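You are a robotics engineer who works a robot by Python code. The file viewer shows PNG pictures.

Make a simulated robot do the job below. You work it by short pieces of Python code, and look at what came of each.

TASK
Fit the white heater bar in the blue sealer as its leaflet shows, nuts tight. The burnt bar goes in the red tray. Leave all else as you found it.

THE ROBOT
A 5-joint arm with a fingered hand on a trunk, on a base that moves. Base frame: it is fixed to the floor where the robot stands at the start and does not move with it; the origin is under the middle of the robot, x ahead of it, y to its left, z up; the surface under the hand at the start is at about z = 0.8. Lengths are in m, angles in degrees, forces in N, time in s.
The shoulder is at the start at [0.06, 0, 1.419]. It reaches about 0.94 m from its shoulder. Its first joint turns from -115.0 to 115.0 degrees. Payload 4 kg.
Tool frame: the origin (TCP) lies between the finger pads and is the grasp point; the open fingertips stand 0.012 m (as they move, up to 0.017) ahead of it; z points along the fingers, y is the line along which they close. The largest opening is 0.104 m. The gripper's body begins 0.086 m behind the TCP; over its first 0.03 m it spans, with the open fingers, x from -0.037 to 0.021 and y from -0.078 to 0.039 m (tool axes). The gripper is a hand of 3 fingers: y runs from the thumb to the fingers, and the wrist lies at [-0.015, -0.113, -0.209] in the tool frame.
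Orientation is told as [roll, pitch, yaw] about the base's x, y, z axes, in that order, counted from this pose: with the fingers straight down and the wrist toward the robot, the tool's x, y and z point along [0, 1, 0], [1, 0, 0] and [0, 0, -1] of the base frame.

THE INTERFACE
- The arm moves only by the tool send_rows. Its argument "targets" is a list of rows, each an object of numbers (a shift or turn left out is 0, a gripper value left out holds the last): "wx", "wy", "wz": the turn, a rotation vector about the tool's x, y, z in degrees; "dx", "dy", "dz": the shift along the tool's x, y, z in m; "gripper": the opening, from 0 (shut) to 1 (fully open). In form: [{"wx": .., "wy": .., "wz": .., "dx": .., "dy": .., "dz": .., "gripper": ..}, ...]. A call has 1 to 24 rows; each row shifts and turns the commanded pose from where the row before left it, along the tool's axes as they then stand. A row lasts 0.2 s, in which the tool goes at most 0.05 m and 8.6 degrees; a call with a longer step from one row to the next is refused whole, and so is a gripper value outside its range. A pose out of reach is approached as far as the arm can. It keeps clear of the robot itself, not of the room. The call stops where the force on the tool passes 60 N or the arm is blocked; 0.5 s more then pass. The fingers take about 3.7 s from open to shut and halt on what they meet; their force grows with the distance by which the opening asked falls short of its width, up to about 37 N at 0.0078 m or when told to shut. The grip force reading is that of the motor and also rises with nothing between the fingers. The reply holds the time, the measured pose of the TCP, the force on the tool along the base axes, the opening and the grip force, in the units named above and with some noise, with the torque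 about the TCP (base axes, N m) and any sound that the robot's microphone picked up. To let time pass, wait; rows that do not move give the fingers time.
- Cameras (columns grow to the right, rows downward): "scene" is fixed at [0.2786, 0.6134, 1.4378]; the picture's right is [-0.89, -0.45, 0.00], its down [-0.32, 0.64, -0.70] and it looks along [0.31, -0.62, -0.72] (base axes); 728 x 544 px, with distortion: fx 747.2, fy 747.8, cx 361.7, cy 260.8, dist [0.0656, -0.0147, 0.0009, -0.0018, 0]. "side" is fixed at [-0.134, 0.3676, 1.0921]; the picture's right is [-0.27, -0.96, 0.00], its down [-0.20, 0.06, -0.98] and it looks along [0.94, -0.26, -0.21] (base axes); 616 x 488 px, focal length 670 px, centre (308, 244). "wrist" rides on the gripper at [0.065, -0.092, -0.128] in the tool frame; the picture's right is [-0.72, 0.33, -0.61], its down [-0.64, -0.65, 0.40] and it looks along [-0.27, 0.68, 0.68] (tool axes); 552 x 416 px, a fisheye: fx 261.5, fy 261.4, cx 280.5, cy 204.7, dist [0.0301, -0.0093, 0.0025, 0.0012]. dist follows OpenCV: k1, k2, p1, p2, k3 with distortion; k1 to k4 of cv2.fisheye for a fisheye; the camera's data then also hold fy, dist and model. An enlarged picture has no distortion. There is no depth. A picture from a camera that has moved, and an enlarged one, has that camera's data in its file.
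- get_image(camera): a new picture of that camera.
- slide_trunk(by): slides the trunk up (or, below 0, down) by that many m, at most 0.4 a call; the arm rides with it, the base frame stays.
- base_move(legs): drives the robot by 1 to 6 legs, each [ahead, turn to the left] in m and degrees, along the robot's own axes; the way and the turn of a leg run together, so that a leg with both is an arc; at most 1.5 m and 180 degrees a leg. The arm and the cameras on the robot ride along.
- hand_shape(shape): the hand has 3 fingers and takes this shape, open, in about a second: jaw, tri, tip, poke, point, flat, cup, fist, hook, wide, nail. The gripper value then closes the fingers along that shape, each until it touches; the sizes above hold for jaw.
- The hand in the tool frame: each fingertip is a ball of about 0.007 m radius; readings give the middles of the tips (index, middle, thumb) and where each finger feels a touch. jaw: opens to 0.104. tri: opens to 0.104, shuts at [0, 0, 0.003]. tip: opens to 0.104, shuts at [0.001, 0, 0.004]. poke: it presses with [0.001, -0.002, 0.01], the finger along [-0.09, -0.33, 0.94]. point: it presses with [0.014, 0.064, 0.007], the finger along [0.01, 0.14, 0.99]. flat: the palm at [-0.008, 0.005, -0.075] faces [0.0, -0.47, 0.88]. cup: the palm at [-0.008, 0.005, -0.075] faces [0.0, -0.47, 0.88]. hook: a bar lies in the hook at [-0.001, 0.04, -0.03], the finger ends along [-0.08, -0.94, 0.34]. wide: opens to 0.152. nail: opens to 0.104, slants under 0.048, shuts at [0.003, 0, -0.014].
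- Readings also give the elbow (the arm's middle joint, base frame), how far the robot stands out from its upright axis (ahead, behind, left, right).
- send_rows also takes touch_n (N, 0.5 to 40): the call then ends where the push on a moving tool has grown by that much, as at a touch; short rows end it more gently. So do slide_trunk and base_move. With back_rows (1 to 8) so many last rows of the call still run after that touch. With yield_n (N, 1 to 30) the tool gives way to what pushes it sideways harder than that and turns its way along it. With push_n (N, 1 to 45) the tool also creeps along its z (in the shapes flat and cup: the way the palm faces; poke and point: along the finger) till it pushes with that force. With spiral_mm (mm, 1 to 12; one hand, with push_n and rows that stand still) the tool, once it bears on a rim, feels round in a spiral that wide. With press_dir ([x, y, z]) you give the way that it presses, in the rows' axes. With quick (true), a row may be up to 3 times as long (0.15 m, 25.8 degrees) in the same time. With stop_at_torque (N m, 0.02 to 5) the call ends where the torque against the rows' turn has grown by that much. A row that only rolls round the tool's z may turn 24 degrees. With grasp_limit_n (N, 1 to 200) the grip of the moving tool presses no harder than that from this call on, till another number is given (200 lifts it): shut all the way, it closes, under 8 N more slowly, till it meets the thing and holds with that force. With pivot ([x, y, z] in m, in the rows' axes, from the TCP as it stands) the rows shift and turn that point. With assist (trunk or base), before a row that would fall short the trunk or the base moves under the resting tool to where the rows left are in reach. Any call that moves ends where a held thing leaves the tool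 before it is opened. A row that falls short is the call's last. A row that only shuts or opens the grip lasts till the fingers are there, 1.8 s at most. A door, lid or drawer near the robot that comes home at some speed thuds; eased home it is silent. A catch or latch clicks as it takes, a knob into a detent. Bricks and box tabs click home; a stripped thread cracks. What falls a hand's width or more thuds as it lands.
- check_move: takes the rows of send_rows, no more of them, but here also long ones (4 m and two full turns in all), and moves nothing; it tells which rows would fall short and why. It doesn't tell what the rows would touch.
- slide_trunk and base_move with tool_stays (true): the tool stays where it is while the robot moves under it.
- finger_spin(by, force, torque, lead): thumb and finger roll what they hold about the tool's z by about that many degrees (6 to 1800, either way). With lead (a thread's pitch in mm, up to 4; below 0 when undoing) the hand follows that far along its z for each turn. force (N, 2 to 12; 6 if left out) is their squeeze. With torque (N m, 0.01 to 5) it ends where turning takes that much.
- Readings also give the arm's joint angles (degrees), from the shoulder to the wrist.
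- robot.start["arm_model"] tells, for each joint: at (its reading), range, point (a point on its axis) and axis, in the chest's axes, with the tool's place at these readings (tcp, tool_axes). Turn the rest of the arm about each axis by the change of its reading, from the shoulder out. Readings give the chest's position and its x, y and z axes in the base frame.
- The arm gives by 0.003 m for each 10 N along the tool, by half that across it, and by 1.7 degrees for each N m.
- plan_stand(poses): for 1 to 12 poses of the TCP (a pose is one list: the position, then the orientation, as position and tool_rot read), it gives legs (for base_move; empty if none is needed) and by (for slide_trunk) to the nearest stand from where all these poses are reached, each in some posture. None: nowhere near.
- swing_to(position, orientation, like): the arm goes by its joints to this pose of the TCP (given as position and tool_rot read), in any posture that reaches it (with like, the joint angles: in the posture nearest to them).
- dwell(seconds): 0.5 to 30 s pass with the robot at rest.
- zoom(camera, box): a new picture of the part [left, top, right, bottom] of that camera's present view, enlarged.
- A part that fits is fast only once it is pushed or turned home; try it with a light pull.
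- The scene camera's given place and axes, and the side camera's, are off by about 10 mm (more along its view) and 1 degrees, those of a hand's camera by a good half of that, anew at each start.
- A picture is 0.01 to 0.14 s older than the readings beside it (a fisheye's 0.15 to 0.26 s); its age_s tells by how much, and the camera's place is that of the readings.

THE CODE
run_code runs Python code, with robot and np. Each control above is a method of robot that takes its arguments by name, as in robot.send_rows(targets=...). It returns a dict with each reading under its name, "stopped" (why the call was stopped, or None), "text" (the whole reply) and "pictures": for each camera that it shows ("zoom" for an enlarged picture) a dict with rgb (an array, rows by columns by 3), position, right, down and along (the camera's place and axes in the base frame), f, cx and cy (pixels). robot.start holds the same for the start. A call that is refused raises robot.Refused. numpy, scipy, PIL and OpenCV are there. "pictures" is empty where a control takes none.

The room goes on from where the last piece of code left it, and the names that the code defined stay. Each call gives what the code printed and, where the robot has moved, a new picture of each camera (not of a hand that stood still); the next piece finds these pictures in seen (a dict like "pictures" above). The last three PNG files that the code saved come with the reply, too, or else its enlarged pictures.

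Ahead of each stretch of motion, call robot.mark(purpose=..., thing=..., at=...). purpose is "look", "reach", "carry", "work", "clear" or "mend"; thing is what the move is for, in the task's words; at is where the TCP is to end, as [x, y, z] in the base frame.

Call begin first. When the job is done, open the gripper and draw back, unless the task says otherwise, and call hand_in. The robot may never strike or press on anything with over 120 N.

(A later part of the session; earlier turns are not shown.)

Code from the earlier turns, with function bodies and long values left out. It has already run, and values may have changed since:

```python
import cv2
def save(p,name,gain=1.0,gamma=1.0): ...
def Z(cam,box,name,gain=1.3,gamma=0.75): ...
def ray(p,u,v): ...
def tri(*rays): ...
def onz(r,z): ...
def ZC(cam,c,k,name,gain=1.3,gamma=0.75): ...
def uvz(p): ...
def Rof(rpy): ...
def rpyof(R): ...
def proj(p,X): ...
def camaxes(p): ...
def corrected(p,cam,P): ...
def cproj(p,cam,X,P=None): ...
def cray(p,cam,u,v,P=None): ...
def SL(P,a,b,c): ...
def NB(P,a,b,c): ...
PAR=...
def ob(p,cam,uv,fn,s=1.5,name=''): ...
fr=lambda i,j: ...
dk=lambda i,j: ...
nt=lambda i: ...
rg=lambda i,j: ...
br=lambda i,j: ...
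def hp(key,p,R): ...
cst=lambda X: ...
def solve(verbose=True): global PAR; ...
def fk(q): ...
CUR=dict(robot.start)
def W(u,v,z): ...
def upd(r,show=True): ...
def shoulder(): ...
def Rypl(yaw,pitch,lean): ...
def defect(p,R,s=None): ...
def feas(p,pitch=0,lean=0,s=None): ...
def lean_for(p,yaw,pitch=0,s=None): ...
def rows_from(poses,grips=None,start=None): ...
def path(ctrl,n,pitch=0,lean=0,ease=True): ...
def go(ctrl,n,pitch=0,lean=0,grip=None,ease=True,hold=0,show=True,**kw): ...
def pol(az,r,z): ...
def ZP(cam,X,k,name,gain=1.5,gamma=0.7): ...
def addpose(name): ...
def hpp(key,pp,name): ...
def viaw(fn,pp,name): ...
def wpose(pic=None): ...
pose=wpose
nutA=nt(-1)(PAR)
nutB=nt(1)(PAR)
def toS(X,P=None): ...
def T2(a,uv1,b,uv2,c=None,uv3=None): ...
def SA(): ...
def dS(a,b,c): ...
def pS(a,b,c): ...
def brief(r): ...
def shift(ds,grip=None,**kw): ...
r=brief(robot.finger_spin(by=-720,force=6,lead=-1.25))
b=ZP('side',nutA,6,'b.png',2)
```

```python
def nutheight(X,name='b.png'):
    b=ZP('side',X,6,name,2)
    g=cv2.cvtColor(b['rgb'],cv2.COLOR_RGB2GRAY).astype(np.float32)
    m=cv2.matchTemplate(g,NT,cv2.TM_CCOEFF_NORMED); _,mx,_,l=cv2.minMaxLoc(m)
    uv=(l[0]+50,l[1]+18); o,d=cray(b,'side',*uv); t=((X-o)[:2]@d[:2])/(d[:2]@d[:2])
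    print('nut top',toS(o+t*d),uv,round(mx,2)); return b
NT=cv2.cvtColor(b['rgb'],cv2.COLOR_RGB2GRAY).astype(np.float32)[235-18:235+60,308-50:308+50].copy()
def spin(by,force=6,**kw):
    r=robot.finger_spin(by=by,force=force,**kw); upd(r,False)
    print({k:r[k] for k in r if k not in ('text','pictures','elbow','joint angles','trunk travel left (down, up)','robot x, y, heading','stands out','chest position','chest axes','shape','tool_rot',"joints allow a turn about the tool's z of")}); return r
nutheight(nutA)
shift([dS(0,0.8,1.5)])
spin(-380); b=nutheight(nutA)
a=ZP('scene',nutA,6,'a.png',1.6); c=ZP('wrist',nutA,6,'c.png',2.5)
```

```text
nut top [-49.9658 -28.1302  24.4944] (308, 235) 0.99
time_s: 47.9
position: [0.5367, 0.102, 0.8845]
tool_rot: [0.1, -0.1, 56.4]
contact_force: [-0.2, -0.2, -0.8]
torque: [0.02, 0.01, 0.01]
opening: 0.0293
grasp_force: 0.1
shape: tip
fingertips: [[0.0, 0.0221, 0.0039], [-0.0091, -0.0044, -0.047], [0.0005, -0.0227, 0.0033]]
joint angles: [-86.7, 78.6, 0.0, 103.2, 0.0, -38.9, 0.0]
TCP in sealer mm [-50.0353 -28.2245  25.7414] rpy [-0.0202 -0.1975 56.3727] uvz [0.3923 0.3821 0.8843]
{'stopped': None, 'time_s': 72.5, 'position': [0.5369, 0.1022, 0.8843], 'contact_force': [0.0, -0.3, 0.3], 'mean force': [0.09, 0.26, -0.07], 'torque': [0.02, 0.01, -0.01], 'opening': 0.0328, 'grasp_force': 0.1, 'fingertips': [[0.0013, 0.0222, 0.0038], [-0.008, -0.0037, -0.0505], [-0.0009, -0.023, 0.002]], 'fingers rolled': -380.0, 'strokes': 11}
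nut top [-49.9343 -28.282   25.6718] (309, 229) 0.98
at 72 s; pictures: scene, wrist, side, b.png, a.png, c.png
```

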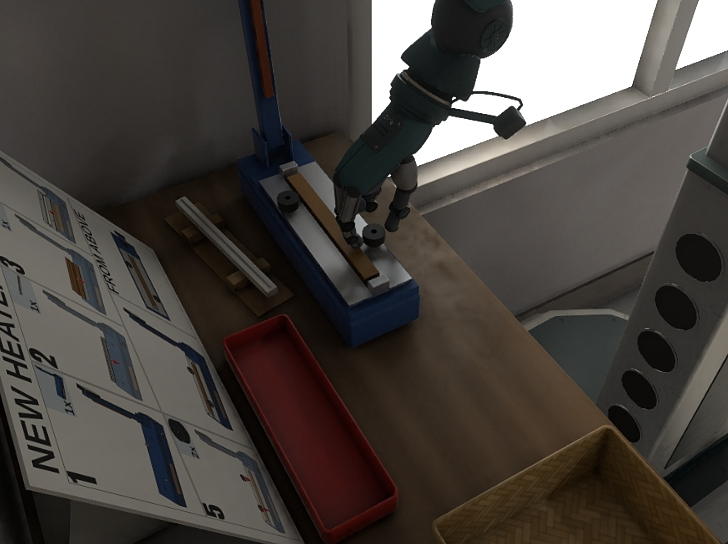

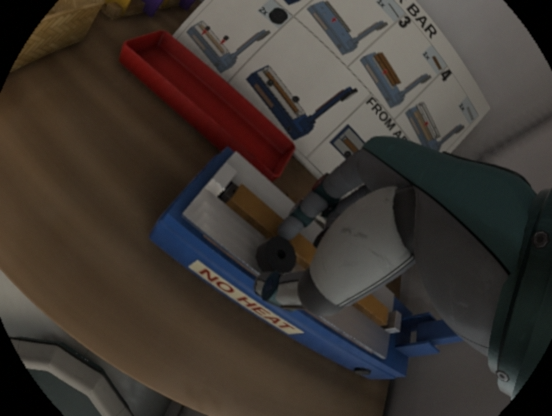

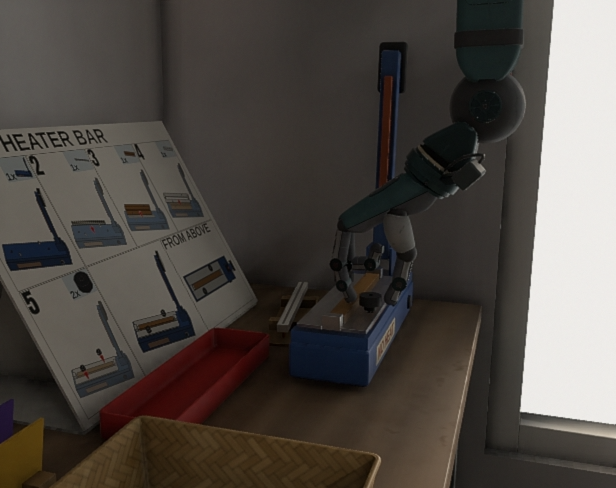

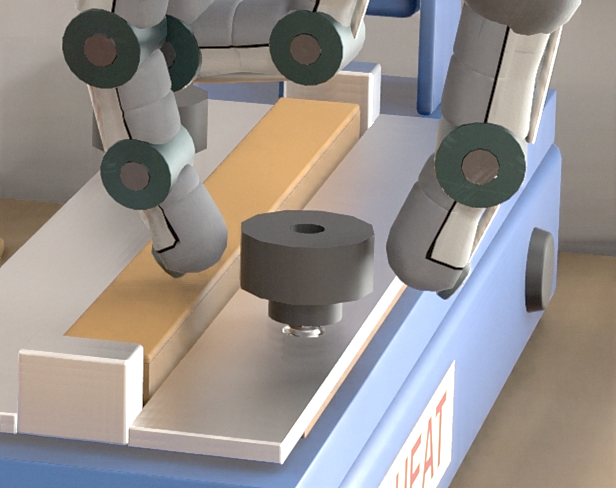

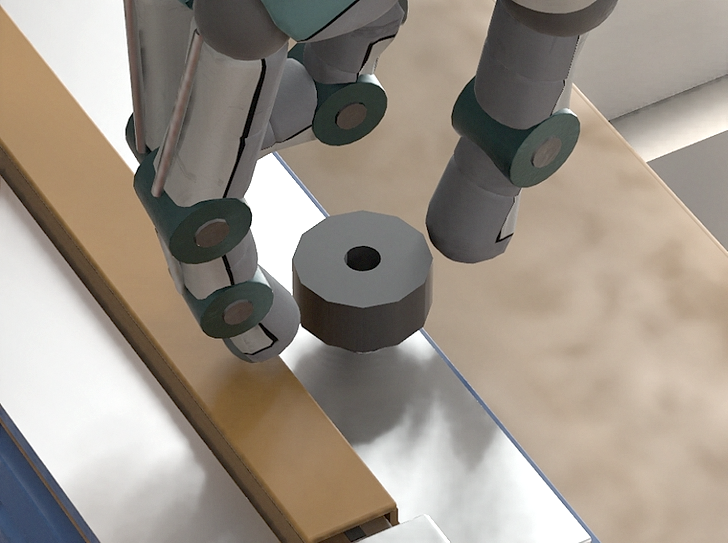

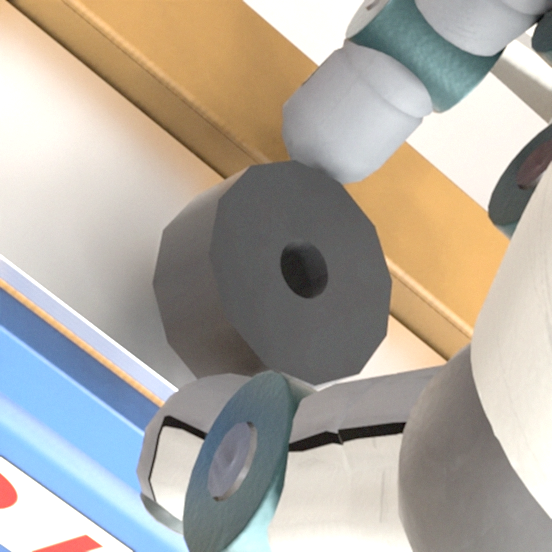

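```python
robot.mark(purpose='carry',thing='near nut',at=W(0.275,0.40,0.815).tolist())
brief(robot.send_rows(targets=[{'gripper':0.0}],grasp_limit_n=7))
GA=(pose(),dict(CUR))
shift([[0,0,0.002],[0,0,0.003],[0,0,0.005],[0,0,0.005]],touch_n=3)
b=ZP('side',nutA,6,'b.png',2); a=ZP('scene',nutA,6,'a.png',1.2); c=ZP('wrist',nutA,4,'c.png',2)
NA_up=(a,b,c,pose(),dict(CUR))
```

```text
time_s: 73.8
position: [0.5368, 0.1023, 0.8843]
tool_rot: [0.1, -0.1, 56.4]
contact_force: [0.1, 1.5, 0.6]
mean force: [0.01, -0.04, -0.04]
torque: [0.02, -0.01, -0.03]
opening: 0.0247
grasp_force: 4.7
shape: tip
fingertips: [[-0.0002, 0.0173, 0.0027], [-0.0085, -0.004, -0.0531], [0.0007, -0.019, 0.0023]]
touch: [[-0.0011, 0.0121, 0.0033], -, [-0.0007, -0.0126, 0.003]]
joint angles: [-86.7, 78.6, 0.0, 103.1, 0.0, -38.9, 0.0]
TCP in sealer mm [-50.0484 -27.8765  25.6245] rpy [-0.0159 -0.1902 56.376 ] uvz [0.3923 0.3824 0.8842]
time_s: 74.9
position: [0.5405, 0.1016, 0.8991]
tool_rot: [0.1, -0.1, 56.4]
contact_force: [0.0, 0.2, 0.1]
torque: [0.02, 0.0, 0.02]
opening: 0.0218
grasp_force: 2.7
shape: tip
fingertips: [[0.0006, 0.0187, 0.0044], [-0.0098, -0.0035, -0.0547], [-0.0002, -0.0191, 0.0032]]
touch: [[-0.0011, 0.0114, 0.0043], -, [-0.0007, -0.0125, 0.003]]
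joint angles: [-86.6, 76.1, 0.0, 105.4, 0.0, -38.6, 0.0]
TCP in sealer mm [-50.2104 -27.8789  41.3742] rpy [-0.1497 -0.1885 56.3522] uvz [0.3921 0.3824 0.9   ]
at 75 s; pictures: scene, wrist, side, b.png, a.png, c.png
```

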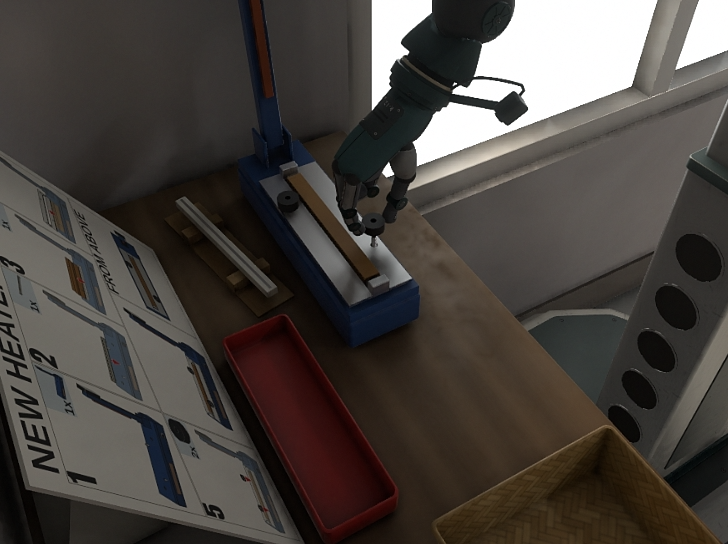

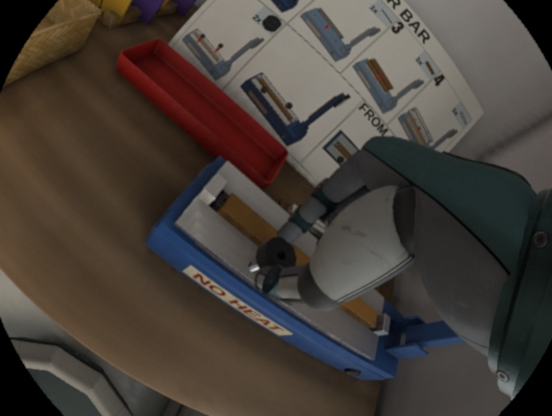

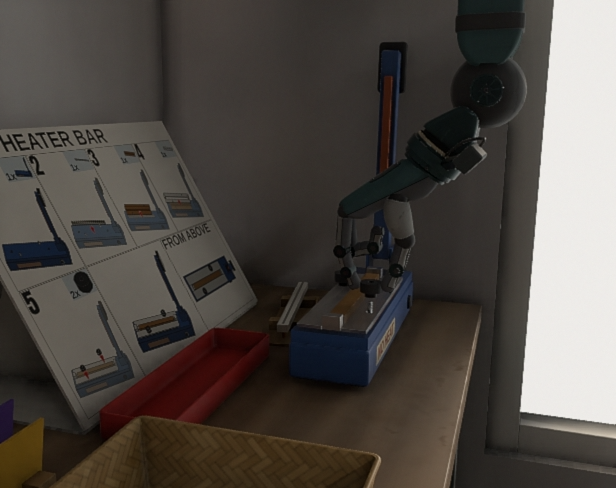

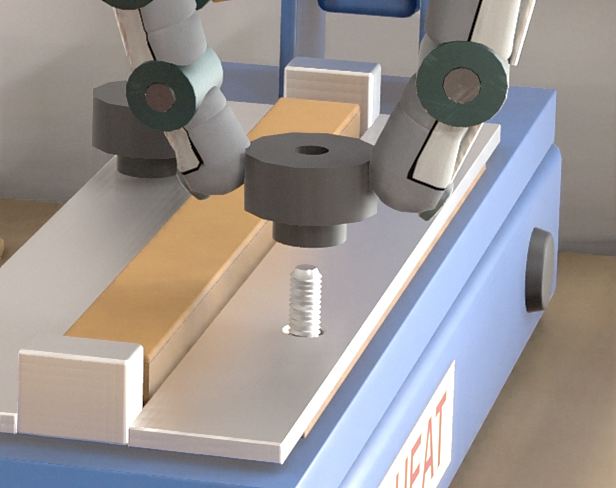

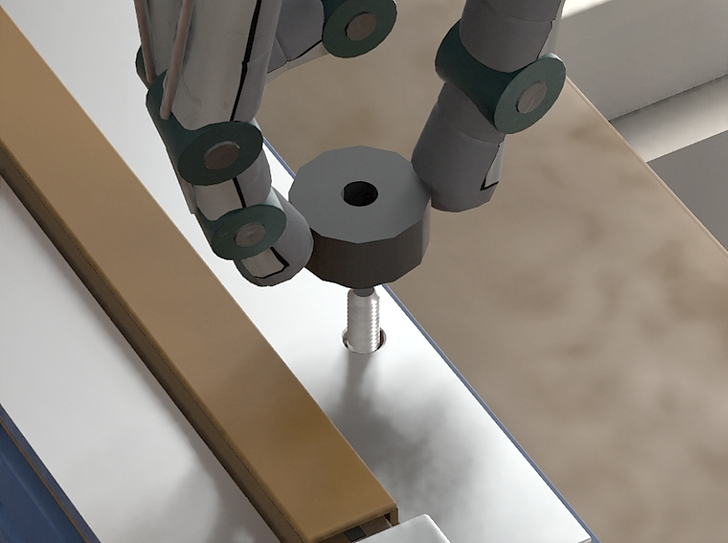

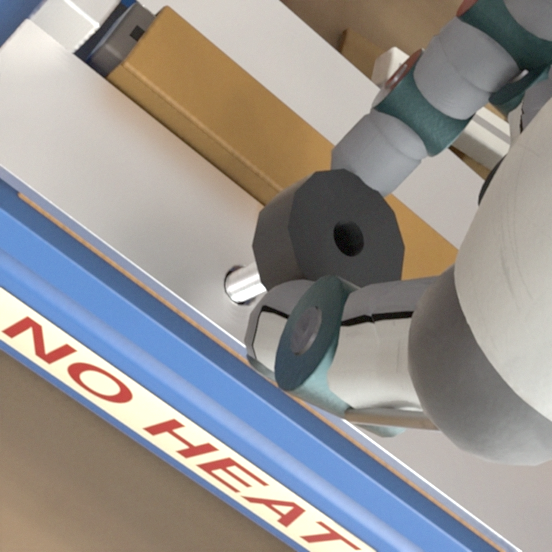

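```python
def go(ctrl,n,pitch=0,lean=0,grip=None,ease=True,hold=0,**kw):
    ps=path(ctrl,n,pitch,lean,ease); ps+= [ps[-1]]*hold
    g=None if grip is None else (grip if isinstance(grip,list) else [grip]*len(ps))
    rows=rows_from(ps,g)
    c=robot.check_move(targets=rows)
    if 'every row is in reach' not in c['text']: print(c['text']); raise Exception('not in reach')
    return brief(robot.send_rows(targets=rows,**kw))
def pose():
    p1,R1=wpose(); p2=np.array(CUR['position']); R2=Rof(CUR['tool_rot'])
    pk,Rk=fk(CUR['joint angles']); CA=np.array(CUR['chest axes']); p3=np.array(CUR['chest position'])+CA.T@pk
    u_,s_,vt=np.linalg.svd(R1+R2+CA.T@Rk)
    return (0.4*p1+0.25*p2+0.35*p3),u_@vt
print('stud top',toS(T2(a,(364,290),b,(306,267))[0]))
ctrl=[W(0.385,0.38,0.935),W(0.25,0.345,0.96),W(0.27,0.345,0.90),W(0.27,0.345,0.824)]
for q,_ in path(ctrl,10): print(uvz(q))
robot.mark(purpose='carry',thing='near nut',at=W(0.27,0.345,0.817).tolist())
go(ctrl,10)
shift([[0,0,-0.002]]*7,touch_n=2)
X=pose()[0]-[0,0,.008]
b=ZP('side',X,6,'b.png',2); a=ZP('scene',X,6,'a.png',2)
```

```text
stud top [-50.0414 -27.9192  18.2168]
[0.3869 0.3808 0.9096]
[0.3718 0.3767 0.92  ]
[0.3499 0.3707 0.9279]
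[0.3236 0.3633 0.931 ]
[0.2962 0.3553 0.9253]
[0.2765 0.3488 0.9053]
[0.2701 0.3459 0.8788]
[0.2694 0.3452 0.8548]
[0.2699 0.345  0.8359]
[0.27  0.345 0.824]
time_s: 77.4
position: [0.4146, 0.1414, 0.8234]
tool_rot: [0.2, 0.2, 71.5]
contact_force: [1.1, -0.2, -0.2]
torque: [0.0, 0.01, -0.01]
opening: 0.0206
grasp_force: 3.0
shape: tip
fingertips: [[0.0006, 0.0167, 0.0039], [-0.0083, -0.0029, -0.0557], [-0.001, -0.0191, 0.0031]]
touch: [[-0.0012, 0.0125, 0.004], -, [-0.0004, -0.013, 0.0031]]
joint angles: [-102.2, 88.7, 0.0, 95.8, 0.0, -41.3, 0.4]
TCP in sealer mm [-174.0993  -65.1515  -34.8495] rpy [ 0.2073  0.1682 71.5647] uvz [0.2683 0.3449 0.8238]
time_s: 78.9
position: [0.4145, 0.1402, 0.8179]
tool_rot: [0.2, 0.2, 71.5]
contact_force: [1.2, -0.4, 1.2]
torque: [0.03, 0.02, 0.02]
opening: 0.021
grasp_force: 2.9
shape: tip
fingertips: [[0.0006, 0.0167, 0.0039], [-0.0089, -0.0033, -0.0538], [0.0006, -0.0192, 0.0033]]
touch: [[-0.0011, 0.0126, 0.0038], -, [-0.001, -0.0128, 0.0034]]
joint angles: [-102.1, 89.6, 0.0, 94.7, 0.0, -41.1, 0.3]
stopped in row 5: the force on the tool changed by as much as was asked; the commanded pose now lies on the row's line, as far along as the tool got
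TCP in sealer mm [-173.0931  -65.4114  -40.8121] rpy [ 0.1974  0.1855 71.5203] uvz [0.2693 0.3447 0.8178]
at 79 s; pictures: scene, wrist, side, b.png, a.png
```

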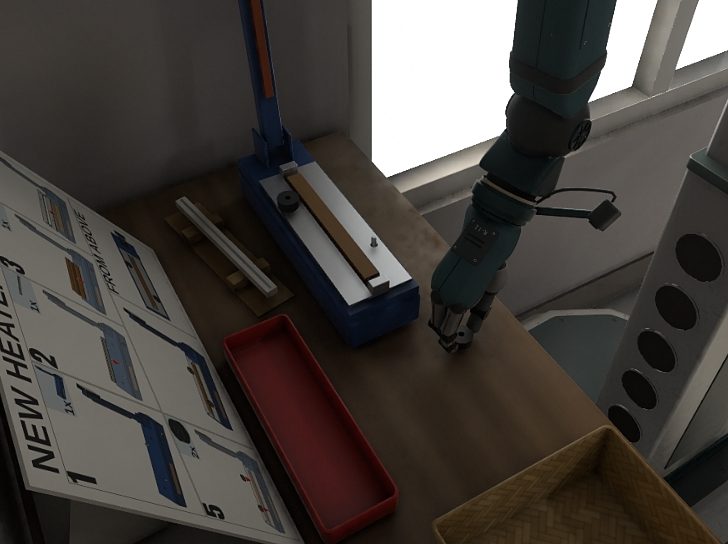

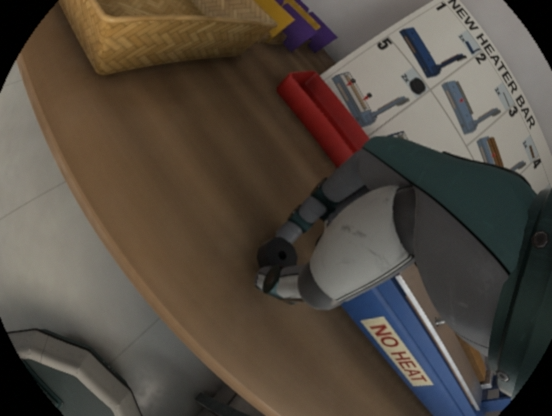

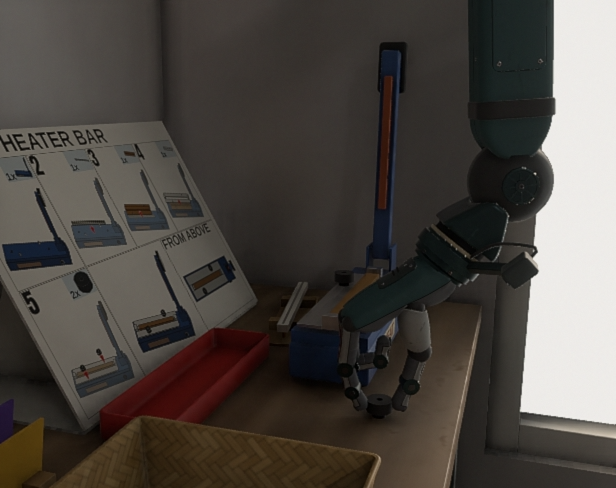

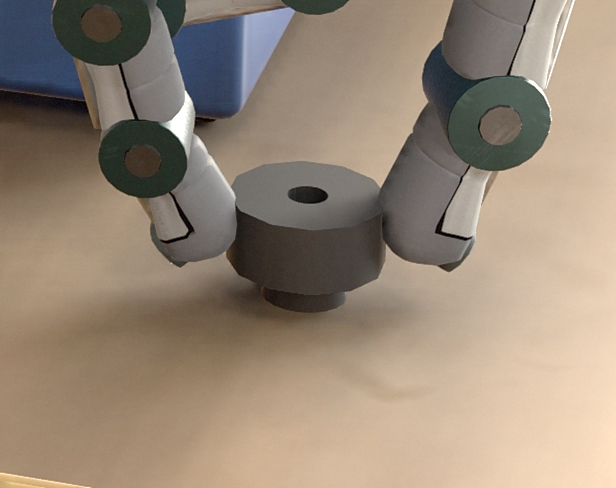

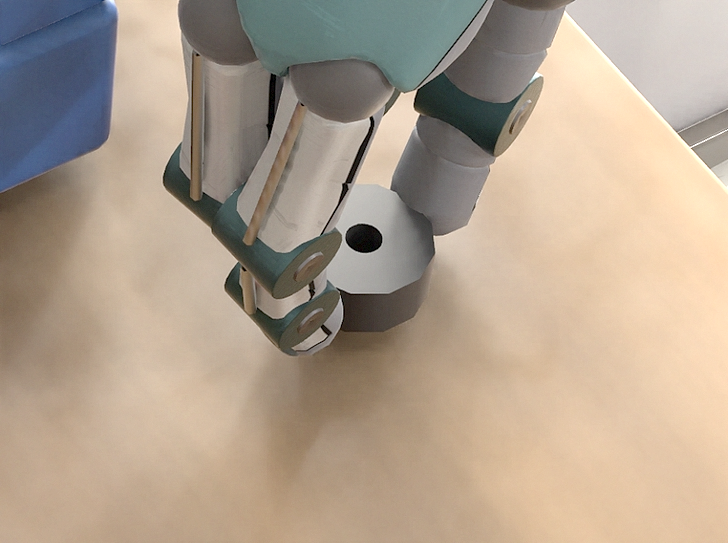

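```python
NAt=T2(a,(364,237),b,(308,195)); print(uvz(NAt[0]),NAt[1]); NA_pose=pose()
robot.mark(purpose='clear',thing='near nut',at=(pose()[0]+[0,0,0.03]).tolist())
upd(robot.send_rows(targets=[{'gripper':0.37}]),False)
tB=pS(50,27.9,25.0)
robot.mark(purpose='reach',thing='far nut',at=tB.tolist())
ctrl=[W(0.265,0.345,0.92),W(0.25,0.35,0.97),W(0.49,0.438,0.95),tB+[0,0,0.06],tB]
for q,_ in path(ctrl,14): print(uvz(q))
go(ctrl,14)
a=ZP('scene',nutB,6,'a.png',1.6); b=ZP('side',nutB,6,'b.png',2); c=ZP('wrist',nutB,4,'c.png',2)
```

```text
[0.2709 0.345  0.8179] [0.1, 0.1]
[0.2687 0.3449 0.8298]
[0.268  0.3453 0.8486]
[0.2691 0.3469 0.8725]
[0.2768 0.3516 0.8991]
[0.2961 0.3609 0.9215]
[0.3238 0.373  0.9352]
[0.3549 0.3857 0.9424]
[0.3868 0.3984 0.945 ]
[0.4178 0.4105 0.944 ]
[0.4468 0.4215 0.9395]
[0.4717 0.4308 0.9305]
[0.4879 0.4368 0.9144]
[0.492  0.4383 0.8962]
[0.4923 0.4384 0.8836]
time_s: 83.3
position: [0.6522, 0.0932, 0.8846]
tool_rot: [-0.1, -0.1, 45.9]
contact_force: [0.1, -0.5, 0.1]
torque: [0.02, 0.02, 0.04]
opening: 0.0386
grasp_force: 0.0
shape: tip
fingertips: [[-0.0011, 0.0262, 0.0037], [-0.0084, -0.0039, -0.0471], [-0.0001, -0.028, 0.0035]]
joint angles: [-76.1, 80.3, 0.0, 91.6, 0.0, -29.0, -0.2]
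TCP in sealer mm [49.7746 27.052  26.0545] rpy [-0.1134 -0.1294 45.9261] uvz [0.492  0.4375 0.8847]
at 83 s; pictures: scene, wrist, side, a.png, b.png, c.png
```

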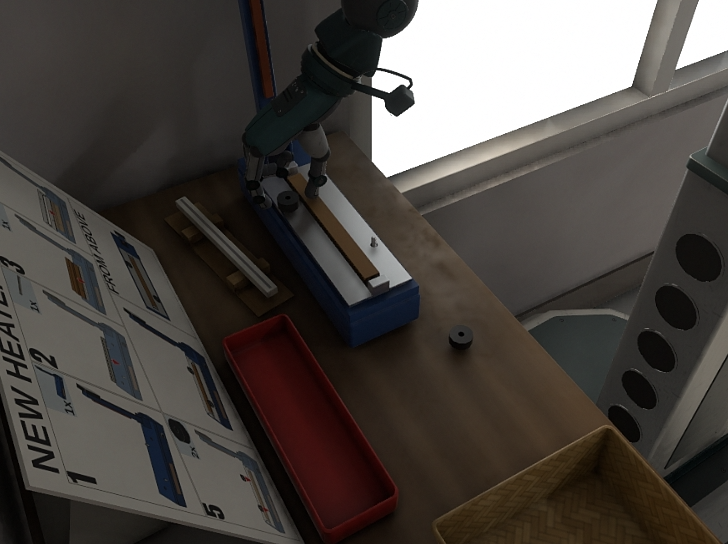

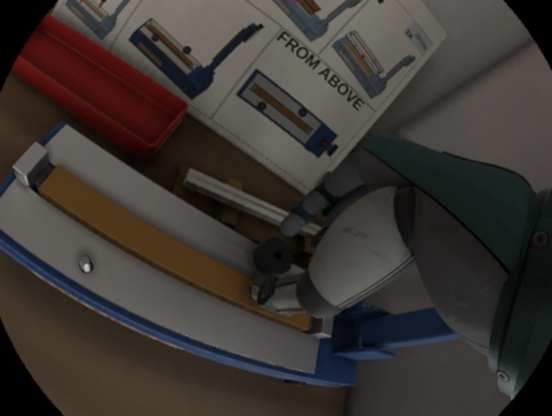

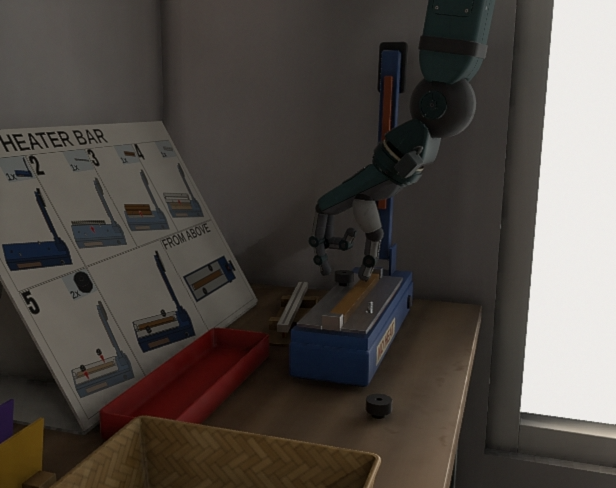

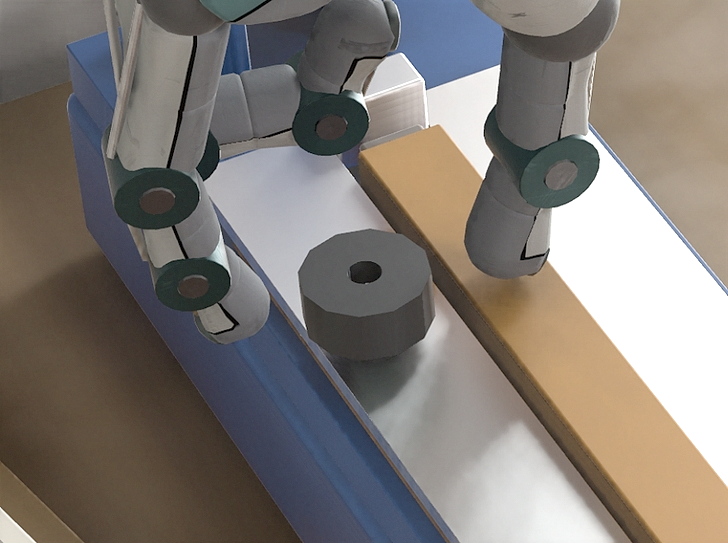

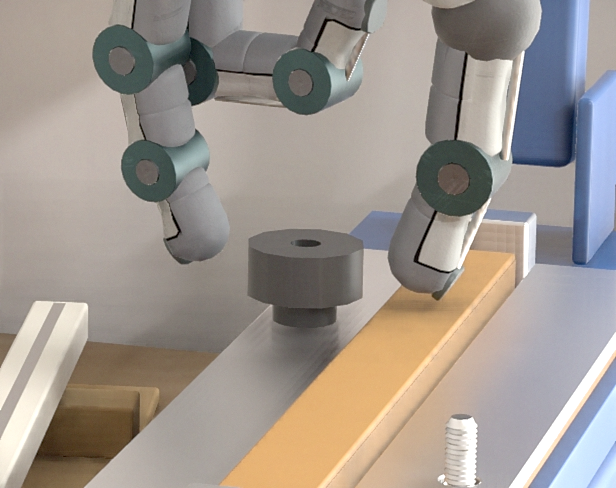

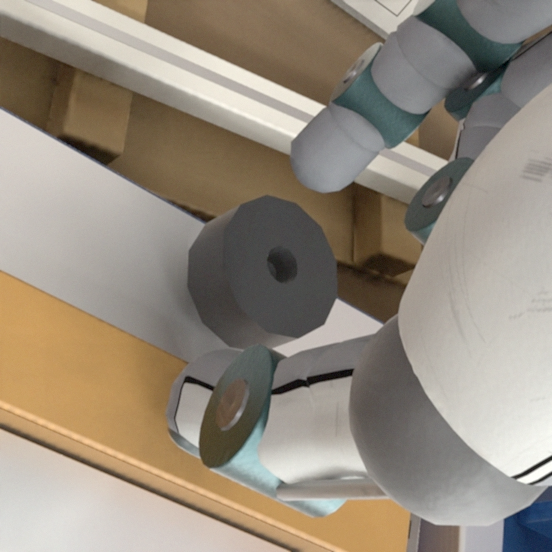

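```python
ii=toS(T2(a,(236,305),b,(199,229))[0]); tt=toS(T2(a,(504,240),b,(421,260))[0]); nn=toS(T2(a,(365,272),b,(306,243))[0]); print(ii,tt,nn)
d=nn-(ii+tt)/2; d[2]=-1.6; print(d)
assert np.abs(d).max()<2.5
shift([dS(*d)],grip=0.29)
robot.mark(purpose='work',thing='far nut',at=pose()[0].tolist())
NT=cv2.cvtColor(b['rgb'],cv2.COLOR_RGB2GRAY).astype(np.float32)[243-18:243+60,306-50:306+50].copy()
spin(-100,10); nutheight(nutB)
spin(-370,6); b=nutheight(nutB)
```

```text
[53.6934 53.0683 22.7938] [44.5909  1.138  22.9126] [49.9352 27.9319 22.8045]
[ 0.7931  0.8288 -1.6   ]
time_s: 83.9
position: [0.6525, 0.0928, 0.8835]
tool_rot: [-0.2, -0.1, 45.9]
contact_force: [-0.6, 0.1, -0.5]
torque: [-0.01, -0.02, -0.01]
opening: 0.031
grasp_force: 0.1
shape: tip
fingertips: [[0.0005, 0.0215, 0.0042], [-0.0093, -0.0032, -0.047], [0.0, -0.0232, 0.0035]]
joint angles: [-76.0, 80.6, 0.0, 91.1, 0.0, -28.8, -0.3]
TCP in sealer mm [50.889  27.9263 24.0754] rpy [-0.1878 -0.1232 45.93  ] uvz [0.4931 0.4384 0.8827]
{'stopped': None, 'time_s': 95.0, 'position': [0.6525, 0.0929, 0.8837], 'contact_force': [0.1, 0.3, 0.1], 'mean force': [-0.14, 0.14, 0.07], 'torque': [0.01, -0.02, 0.0], 'opening': 0.0283, 'grasp_force': 0.1, 'fingertips': [[0.0011, 0.0211, 0.0042], [-0.0068, -0.0033, -0.0512], [-0.0023, -0.0235, 0.0039]], 'touch': [None, None, [0.0034, -0.0257, 0.0138]], 'fingers rolled': -97.0, 'strokes': 4}
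nut top [50.0481 27.7663 23.2183] (307, 241) 0.81
{'stopped': None, 'time_s': 121.4, 'position': [0.6527, 0.0925, 0.8837], 'contact_force': [-0.5, 0.1, 0.5], 'mean force': [-0.33, -0.73, 0.22], 'torque': [0.03, -0.01, 0.05], 'opening': 0.0281, 'grasp_force': 0.1, 'fingertips': [[-0.0001, 0.0217, 0.0042], [-0.0094, -0.0033, -0.0493], [0.0004, -0.0236, 0.0028]], 'fingers rolled': -369.0, 'strokes': 12}
nut top [50.3007 26.7531 24.7965] (312, 234) 0.83
at 121 s; pictures: scene, wrist, side, b.png
```

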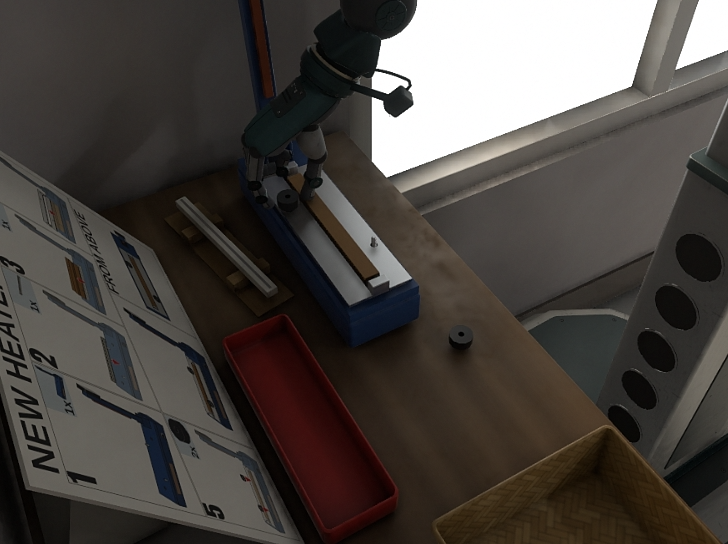

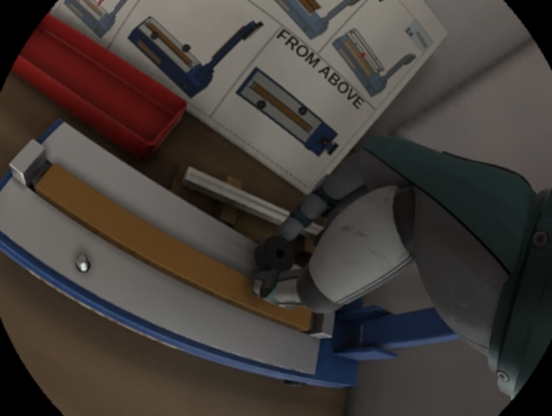

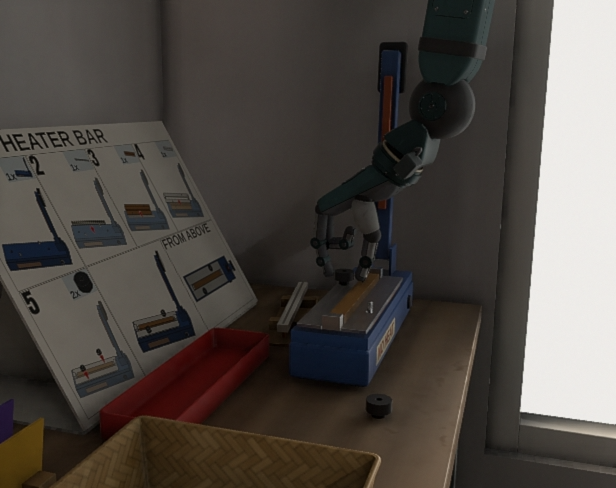

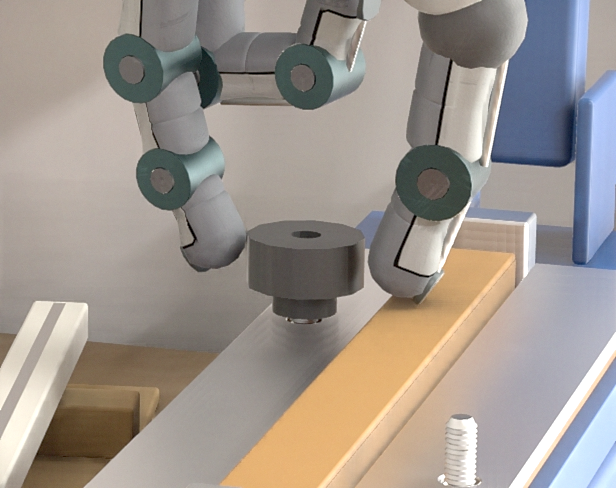

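```python
shift([dS(0,0.3,1.2)])
spin(-320,6); b=nutheight(nutB)
robot.mark(purpose='carry',thing='far nut',at=W(0.27,0.425,0.818).tolist())
brief(robot.send_rows(targets=[{'gripper':0.0}],grasp_limit_n=7))
GB=(pose(),dict(CUR))
shift([[0,0,0.002],[0,0,0.003],[0,0,0.005],[0,0,0.005]],touch_n=3)
b=ZP('side',nutB,6,'b.png',2); a=ZP('scene',nutB,6,'a.png',1.2); c=ZP('wrist',nutB,4,'c.png',2)
NB_up=(a,b,c,pose(),dict(CUR))
```

```text
time_s: 121.8
position: [0.6526, 0.0926, 0.8837]
tool_rot: [-0.2, -0.1, 45.9]
contact_force: [0.9, -0.1, -0.4]
torque: [-0.01, -0.02, 0.0]
opening: 0.0293
grasp_force: 0.0
shape: tip
fingertips: [[-0.0004, 0.0232, 0.0031], [-0.0084, -0.0035, -0.0485], [0.0004, -0.0236, 0.0028]]
joint angles: [-76.0, 80.5, 0.0, 91.2, 0.0, -28.8, -0.2]
TCP in sealer mm [50.9779 27.8927 24.4398] rpy [-0.1649 -0.1165 45.8899] uvz [0.4932 0.4384 0.883 ]
{'stopped': None, 'time_s': 144.3, 'position': [0.6529, 0.093, 0.8839], 'contact_force': [0.3, 0.2, 0.9], 'mean force': [-0.42, -0.53, 0.12], 'torque': [-0.01, -0.01, 0.01], 'opening': 0.0279, 'grasp_force': 0.0, 'fingertips': [[0.0001, 0.0206, 0.0039], [-0.0077, -0.0031, -0.052], [-0.0001, -0.0228, 0.0022]], 'fingers rolled': -319.0, 'strokes': 10}
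nut top [50.3987 26.3572 25.9154] (314, 229) 0.81
time_s: 145.4
position: [0.653, 0.093, 0.8839]
tool_rot: [-0.1, -0.1, 45.9]
contact_force: [1.1, 0.2, -0.8]
mean force: [0.3, -0.14, 0.23]
torque: [0.01, 0.03, 0.0]
opening: 0.0204
grasp_force: 3.0
shape: tip
fingertips: [[-0.0006, 0.0155, 0.0034], [-0.0087, -0.004, -0.0522], [0.0001, -0.0195, 0.0029]]
touch: [[0.001, 0.0125, 0.0035], -, [0.0015, -0.0137, 0.0029]]
joint angles: [-76.0, 80.5, 0.0, 91.1, 0.0, -28.7, -0.2]
TCP in sealer mm [51.0358 28.4389 24.6262] rpy [-0.1287 -0.1186 45.8917] uvz [0.4933 0.4389 0.8832]
time_s: 146.7
position: [0.6545, 0.0941, 0.8997]
tool_rot: [-0.1, -0.1, 45.9]
contact_force: [0.5, 0.6, 0.1]
torque: [-0.04, -0.01, 0.04]
opening: 0.0211
grasp_force: 2.8
shape: tip
fingertips: [[0.0015, 0.0177, 0.004], [-0.0092, -0.0029, -0.0539], [-0.0002, -0.0198, 0.0032]]
touch: [[0.0011, 0.0119, 0.0041], -, [0.0005, -0.0144, 0.0034]]
joint angles: [-76.1, 77.8, 0.0, 93.5, 0.0, -28.5, -0.2]
TCP in sealer mm [50.8257 28.8348 41.3379] rpy [-0.122  -0.1555 45.9171] uvz [0.4931 0.4393 0.8999]
at 147 s; pictures: scene, wrist, side, b.png, a.png, c.png
```

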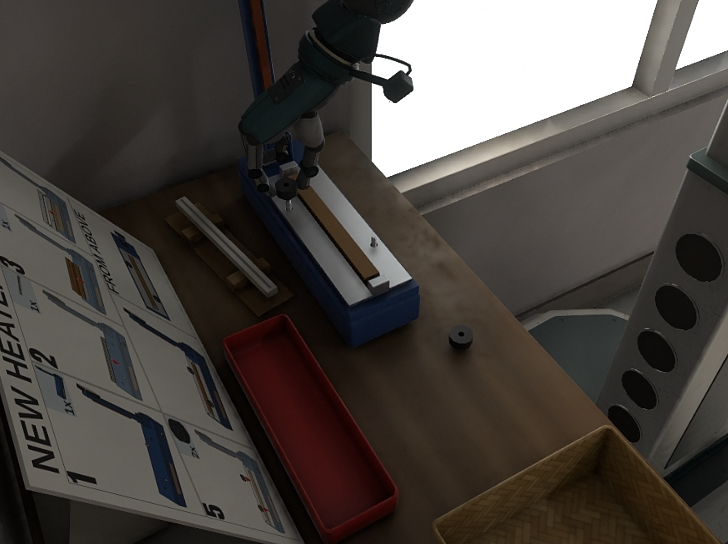

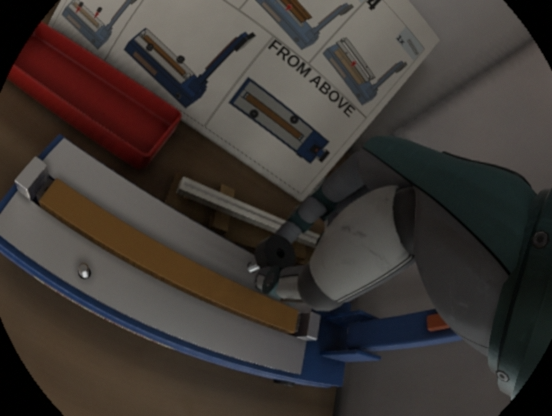

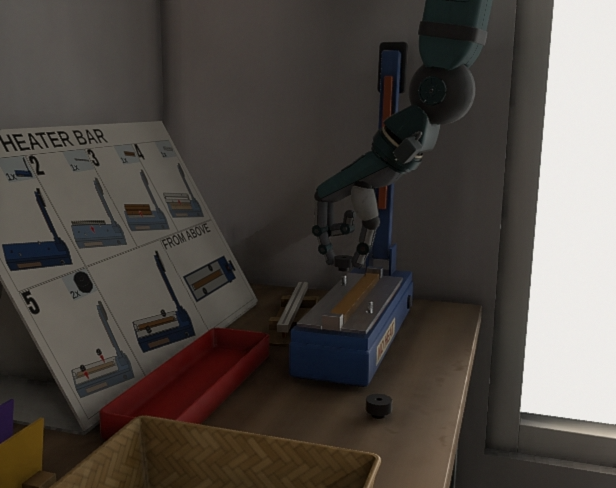

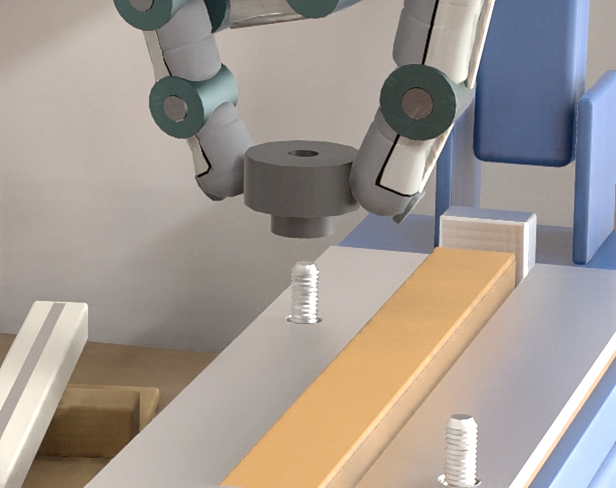

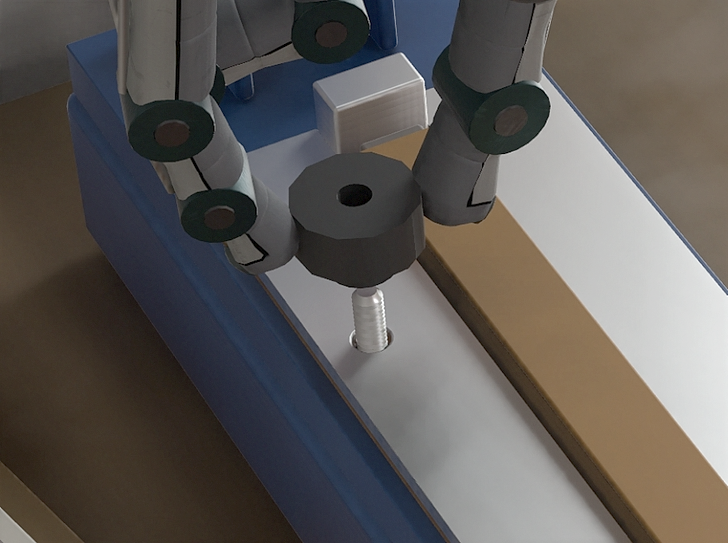

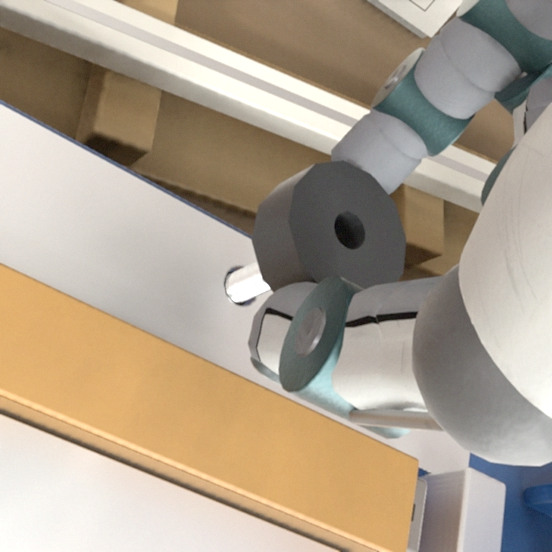

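```python
print('stud B top',toS(T2(a,(368,289),b,(305,264))[0]),'nut',toS(T2(a,(355,195),b,(303,153))[0]))
robot.mark(purpose='carry',thing='far nut',at=W(0.27,0.415,0.817).tolist())
ctrl=[W(0.47,0.437,0.93),W(0.28,0.415,0.94),W(0.25,0.415,0.95),W(0.27,0.415,0.89),W(0.27,0.415,0.822)]
for q,_ in path(ctrl,13): print(uvz(q))
go(ctrl,13)
shift([[0,0,-0.002]]*5,touch_n=2)
X=pose()[0]-[0,0,.008]
b=ZP('side',X,6,'b.png',2); a=ZP('scene',X,6,'a.png',2)
```

```text
stud B top [49.7914 27.8626 18.3224] nut [48.9386 28.6981 42.8953]
[0.4834 0.4383 0.9071]
[0.4663 0.4364 0.9136]
[0.4436 0.4339 0.9195]
[0.4166 0.431  0.9245]
[0.3867 0.4277 0.9286]
[0.3548 0.4243 0.9311]
[0.3223 0.421  0.931 ]
[0.2911 0.4178 0.9246]
[0.2708 0.4156 0.9034]
[0.2677 0.4151 0.8761]
[0.2688 0.415  0.8526]
[0.2698 0.415  0.8342]
[0.27  0.415 0.822]
time_s: 149.8
position: [0.4547, 0.1985, 0.822]
tool_rot: [0.1, 0.1, 69.5]
contact_force: [-0.3, -0.6, -0.4]
torque: [0.01, 0.01, 0.03]
opening: 0.0217
grasp_force: 2.8
shape: tip
fingertips: [[-0.0004, 0.0168, 0.004], [-0.0094, -0.0029, -0.0567], [-0.0002, -0.0198, 0.0032]]
touch: [[0.0009, 0.0121, 0.0032], -, [0.0003, -0.0136, 0.0031]]
joint angles: [-100.0, 90.4, 0.0, 82.8, 0.0, -30.1, 0.2]
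TCP in sealer mm [-172.4571    5.9138  -36.6988] rpy [ 0.0874  0.0761 69.502 ] uvz [0.2698 0.416  0.8219]
time_s: 151.2
position: [0.4536, 0.198, 0.8161]
tool_rot: [0.1, 0.1, 69.5]
contact_force: [0.4, -1.1, 1.5]
torque: [0.02, -0.01, 0.0]
opening: 0.0208
grasp_force: 4.3
shape: tip
fingertips: [[-0.0004, 0.0168, 0.004], [-0.0087, -0.003, -0.0546], [-0.0003, -0.0193, 0.0026]]
touch: [[0.0005, 0.0116, 0.0041], -, [0.0015, -0.014, 0.0029]]
joint angles: [-100.1, 91.5, 0.0, 81.5, 0.0, -30.0, 0.2]
stopped in row 5: the force on the tool changed by as much as was asked; the commanded pose now lies on the row's line, as far along as the tool got
TCP in sealer mm [-173.1613    6.0624  -43.0342] rpy [ 0.112   0.0621 69.5923] uvz [0.2691 0.4161 0.8156]
at 151 s; pictures: scene, wrist, side, b.png, a.png
```

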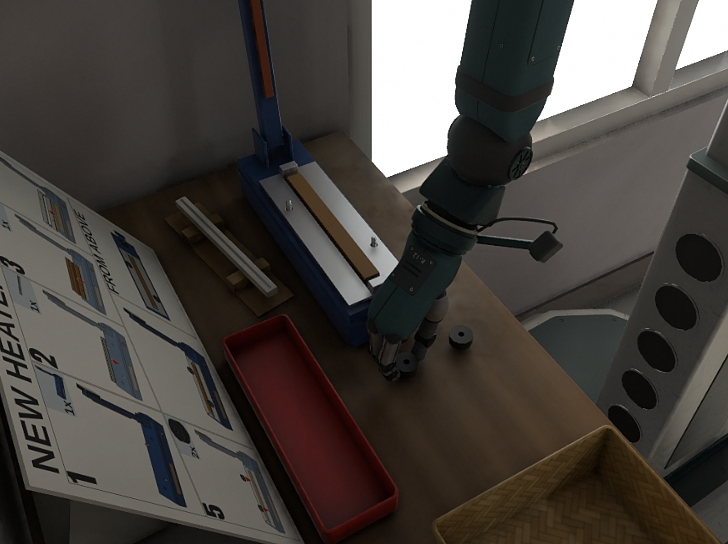

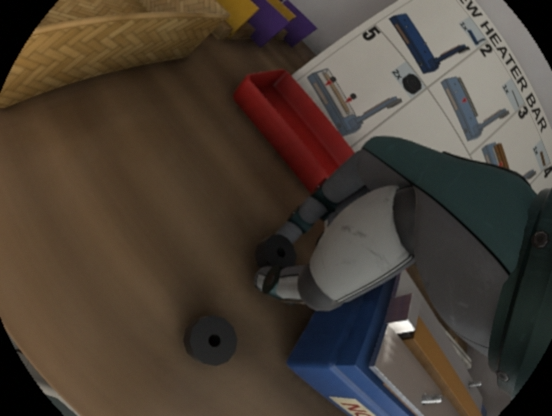

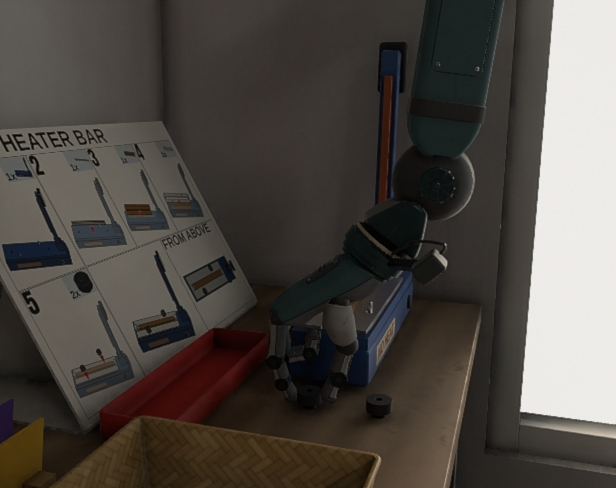

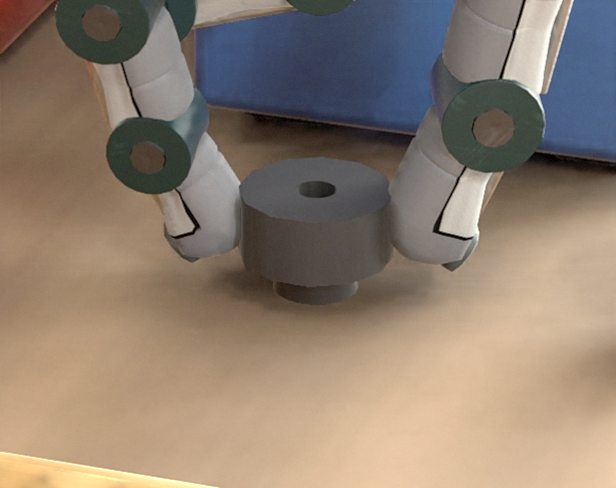

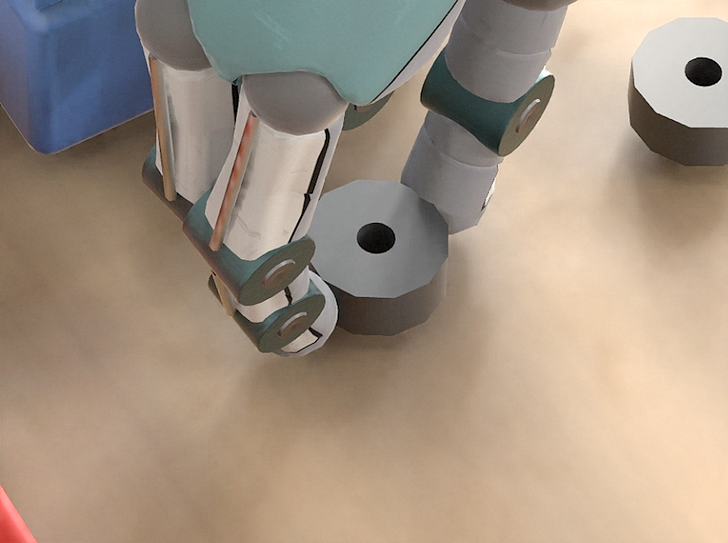

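```python
NBt=T2(a,(376,238),b,(317,189)); print(uvz(NBt[0]),NBt[1])
robot.mark(purpose='clear',thing='far nut',at=W(0.29,0.413,0.915).tolist())
upd(robot.send_rows(targets=[{'gripper':0.37}]),False)
go([W(0.266,0.416,0.89),W(0.29,0.413,0.915)],5)
YS=np.degrees(PAR['sealer'][3])+90
tC=pS(-1,0,18.3); LC=lean_for(tC,YS); print('lean',LC)
robot.mark(purpose='reach',thing='brown cover with the metal frame',at=tC.tolist())
upd(robot.hand_shape(shape='jaw'),False)
go([pS(-60,0,75),pS(-1,0,70),pS(-1,0,23)],13,lean=LC,grip=0.30)
X=pS(0,0,15)
a=ZP('scene',X,6,'a.png',1.6); b=ZP('side',X,6,'b.png',2); c=ZP('wrist',X,4,'c.png',2)
```

```text
[0.2683 0.4147 0.818 ] [0.1, 0.1]
time_s: 153.9
position: [0.4696, 0.1837, 0.9168]
tool_rot: [0.1, -0.4, 67.5]
contact_force: [0.0, -0.5, -0.5]
torque: [-0.01, 0.05, -0.01]
opening: 0.0388
grasp_force: 0.1
shape: tip
fingertips: [[0.0, 0.0259, 0.0038], [-0.0092, -0.0033, -0.0459], [-0.0016, -0.0272, 0.0019]]
joint angles: [-98.0, 74.4, 0.0, 100.1, 0.0, -31.9, 0.2]
TCP in sealer mm [-151.9787    1.8277   57.7072] rpy [ 0.0961 -0.4072 67.5268] uvz [0.2903 0.4119 0.9163]
lean -4.012545512176589
time_s: 157.8
position: [0.5934, 0.0995, 0.8814]
tool_rot: [-4.0, 0.4, 56.8]
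contact_force: [-0.4, 0.4, -0.1]
torque: [0.01, -0.01, 0.03]
opening: 0.0313
grasp_force: 0.0
shape: jaw
fingertips: [[0.0063, 0.0235, 0.0039], [-0.0105, 0.0228, 0.0043], [-0.0002, -0.0232, 0.004]]
joint angles: [-81.7, 79.3, 0.0, 97.4, 0.0, -33.5, -6.7]
TCP in sealer mm [-1.8322  0.096  23.2218] rpy [-4.01    0.3951 56.7503] uvz [0.4405 0.4105 0.8818]
at 158 s; pictures: scene, wrist, side, a.png, b.png, c.png
```

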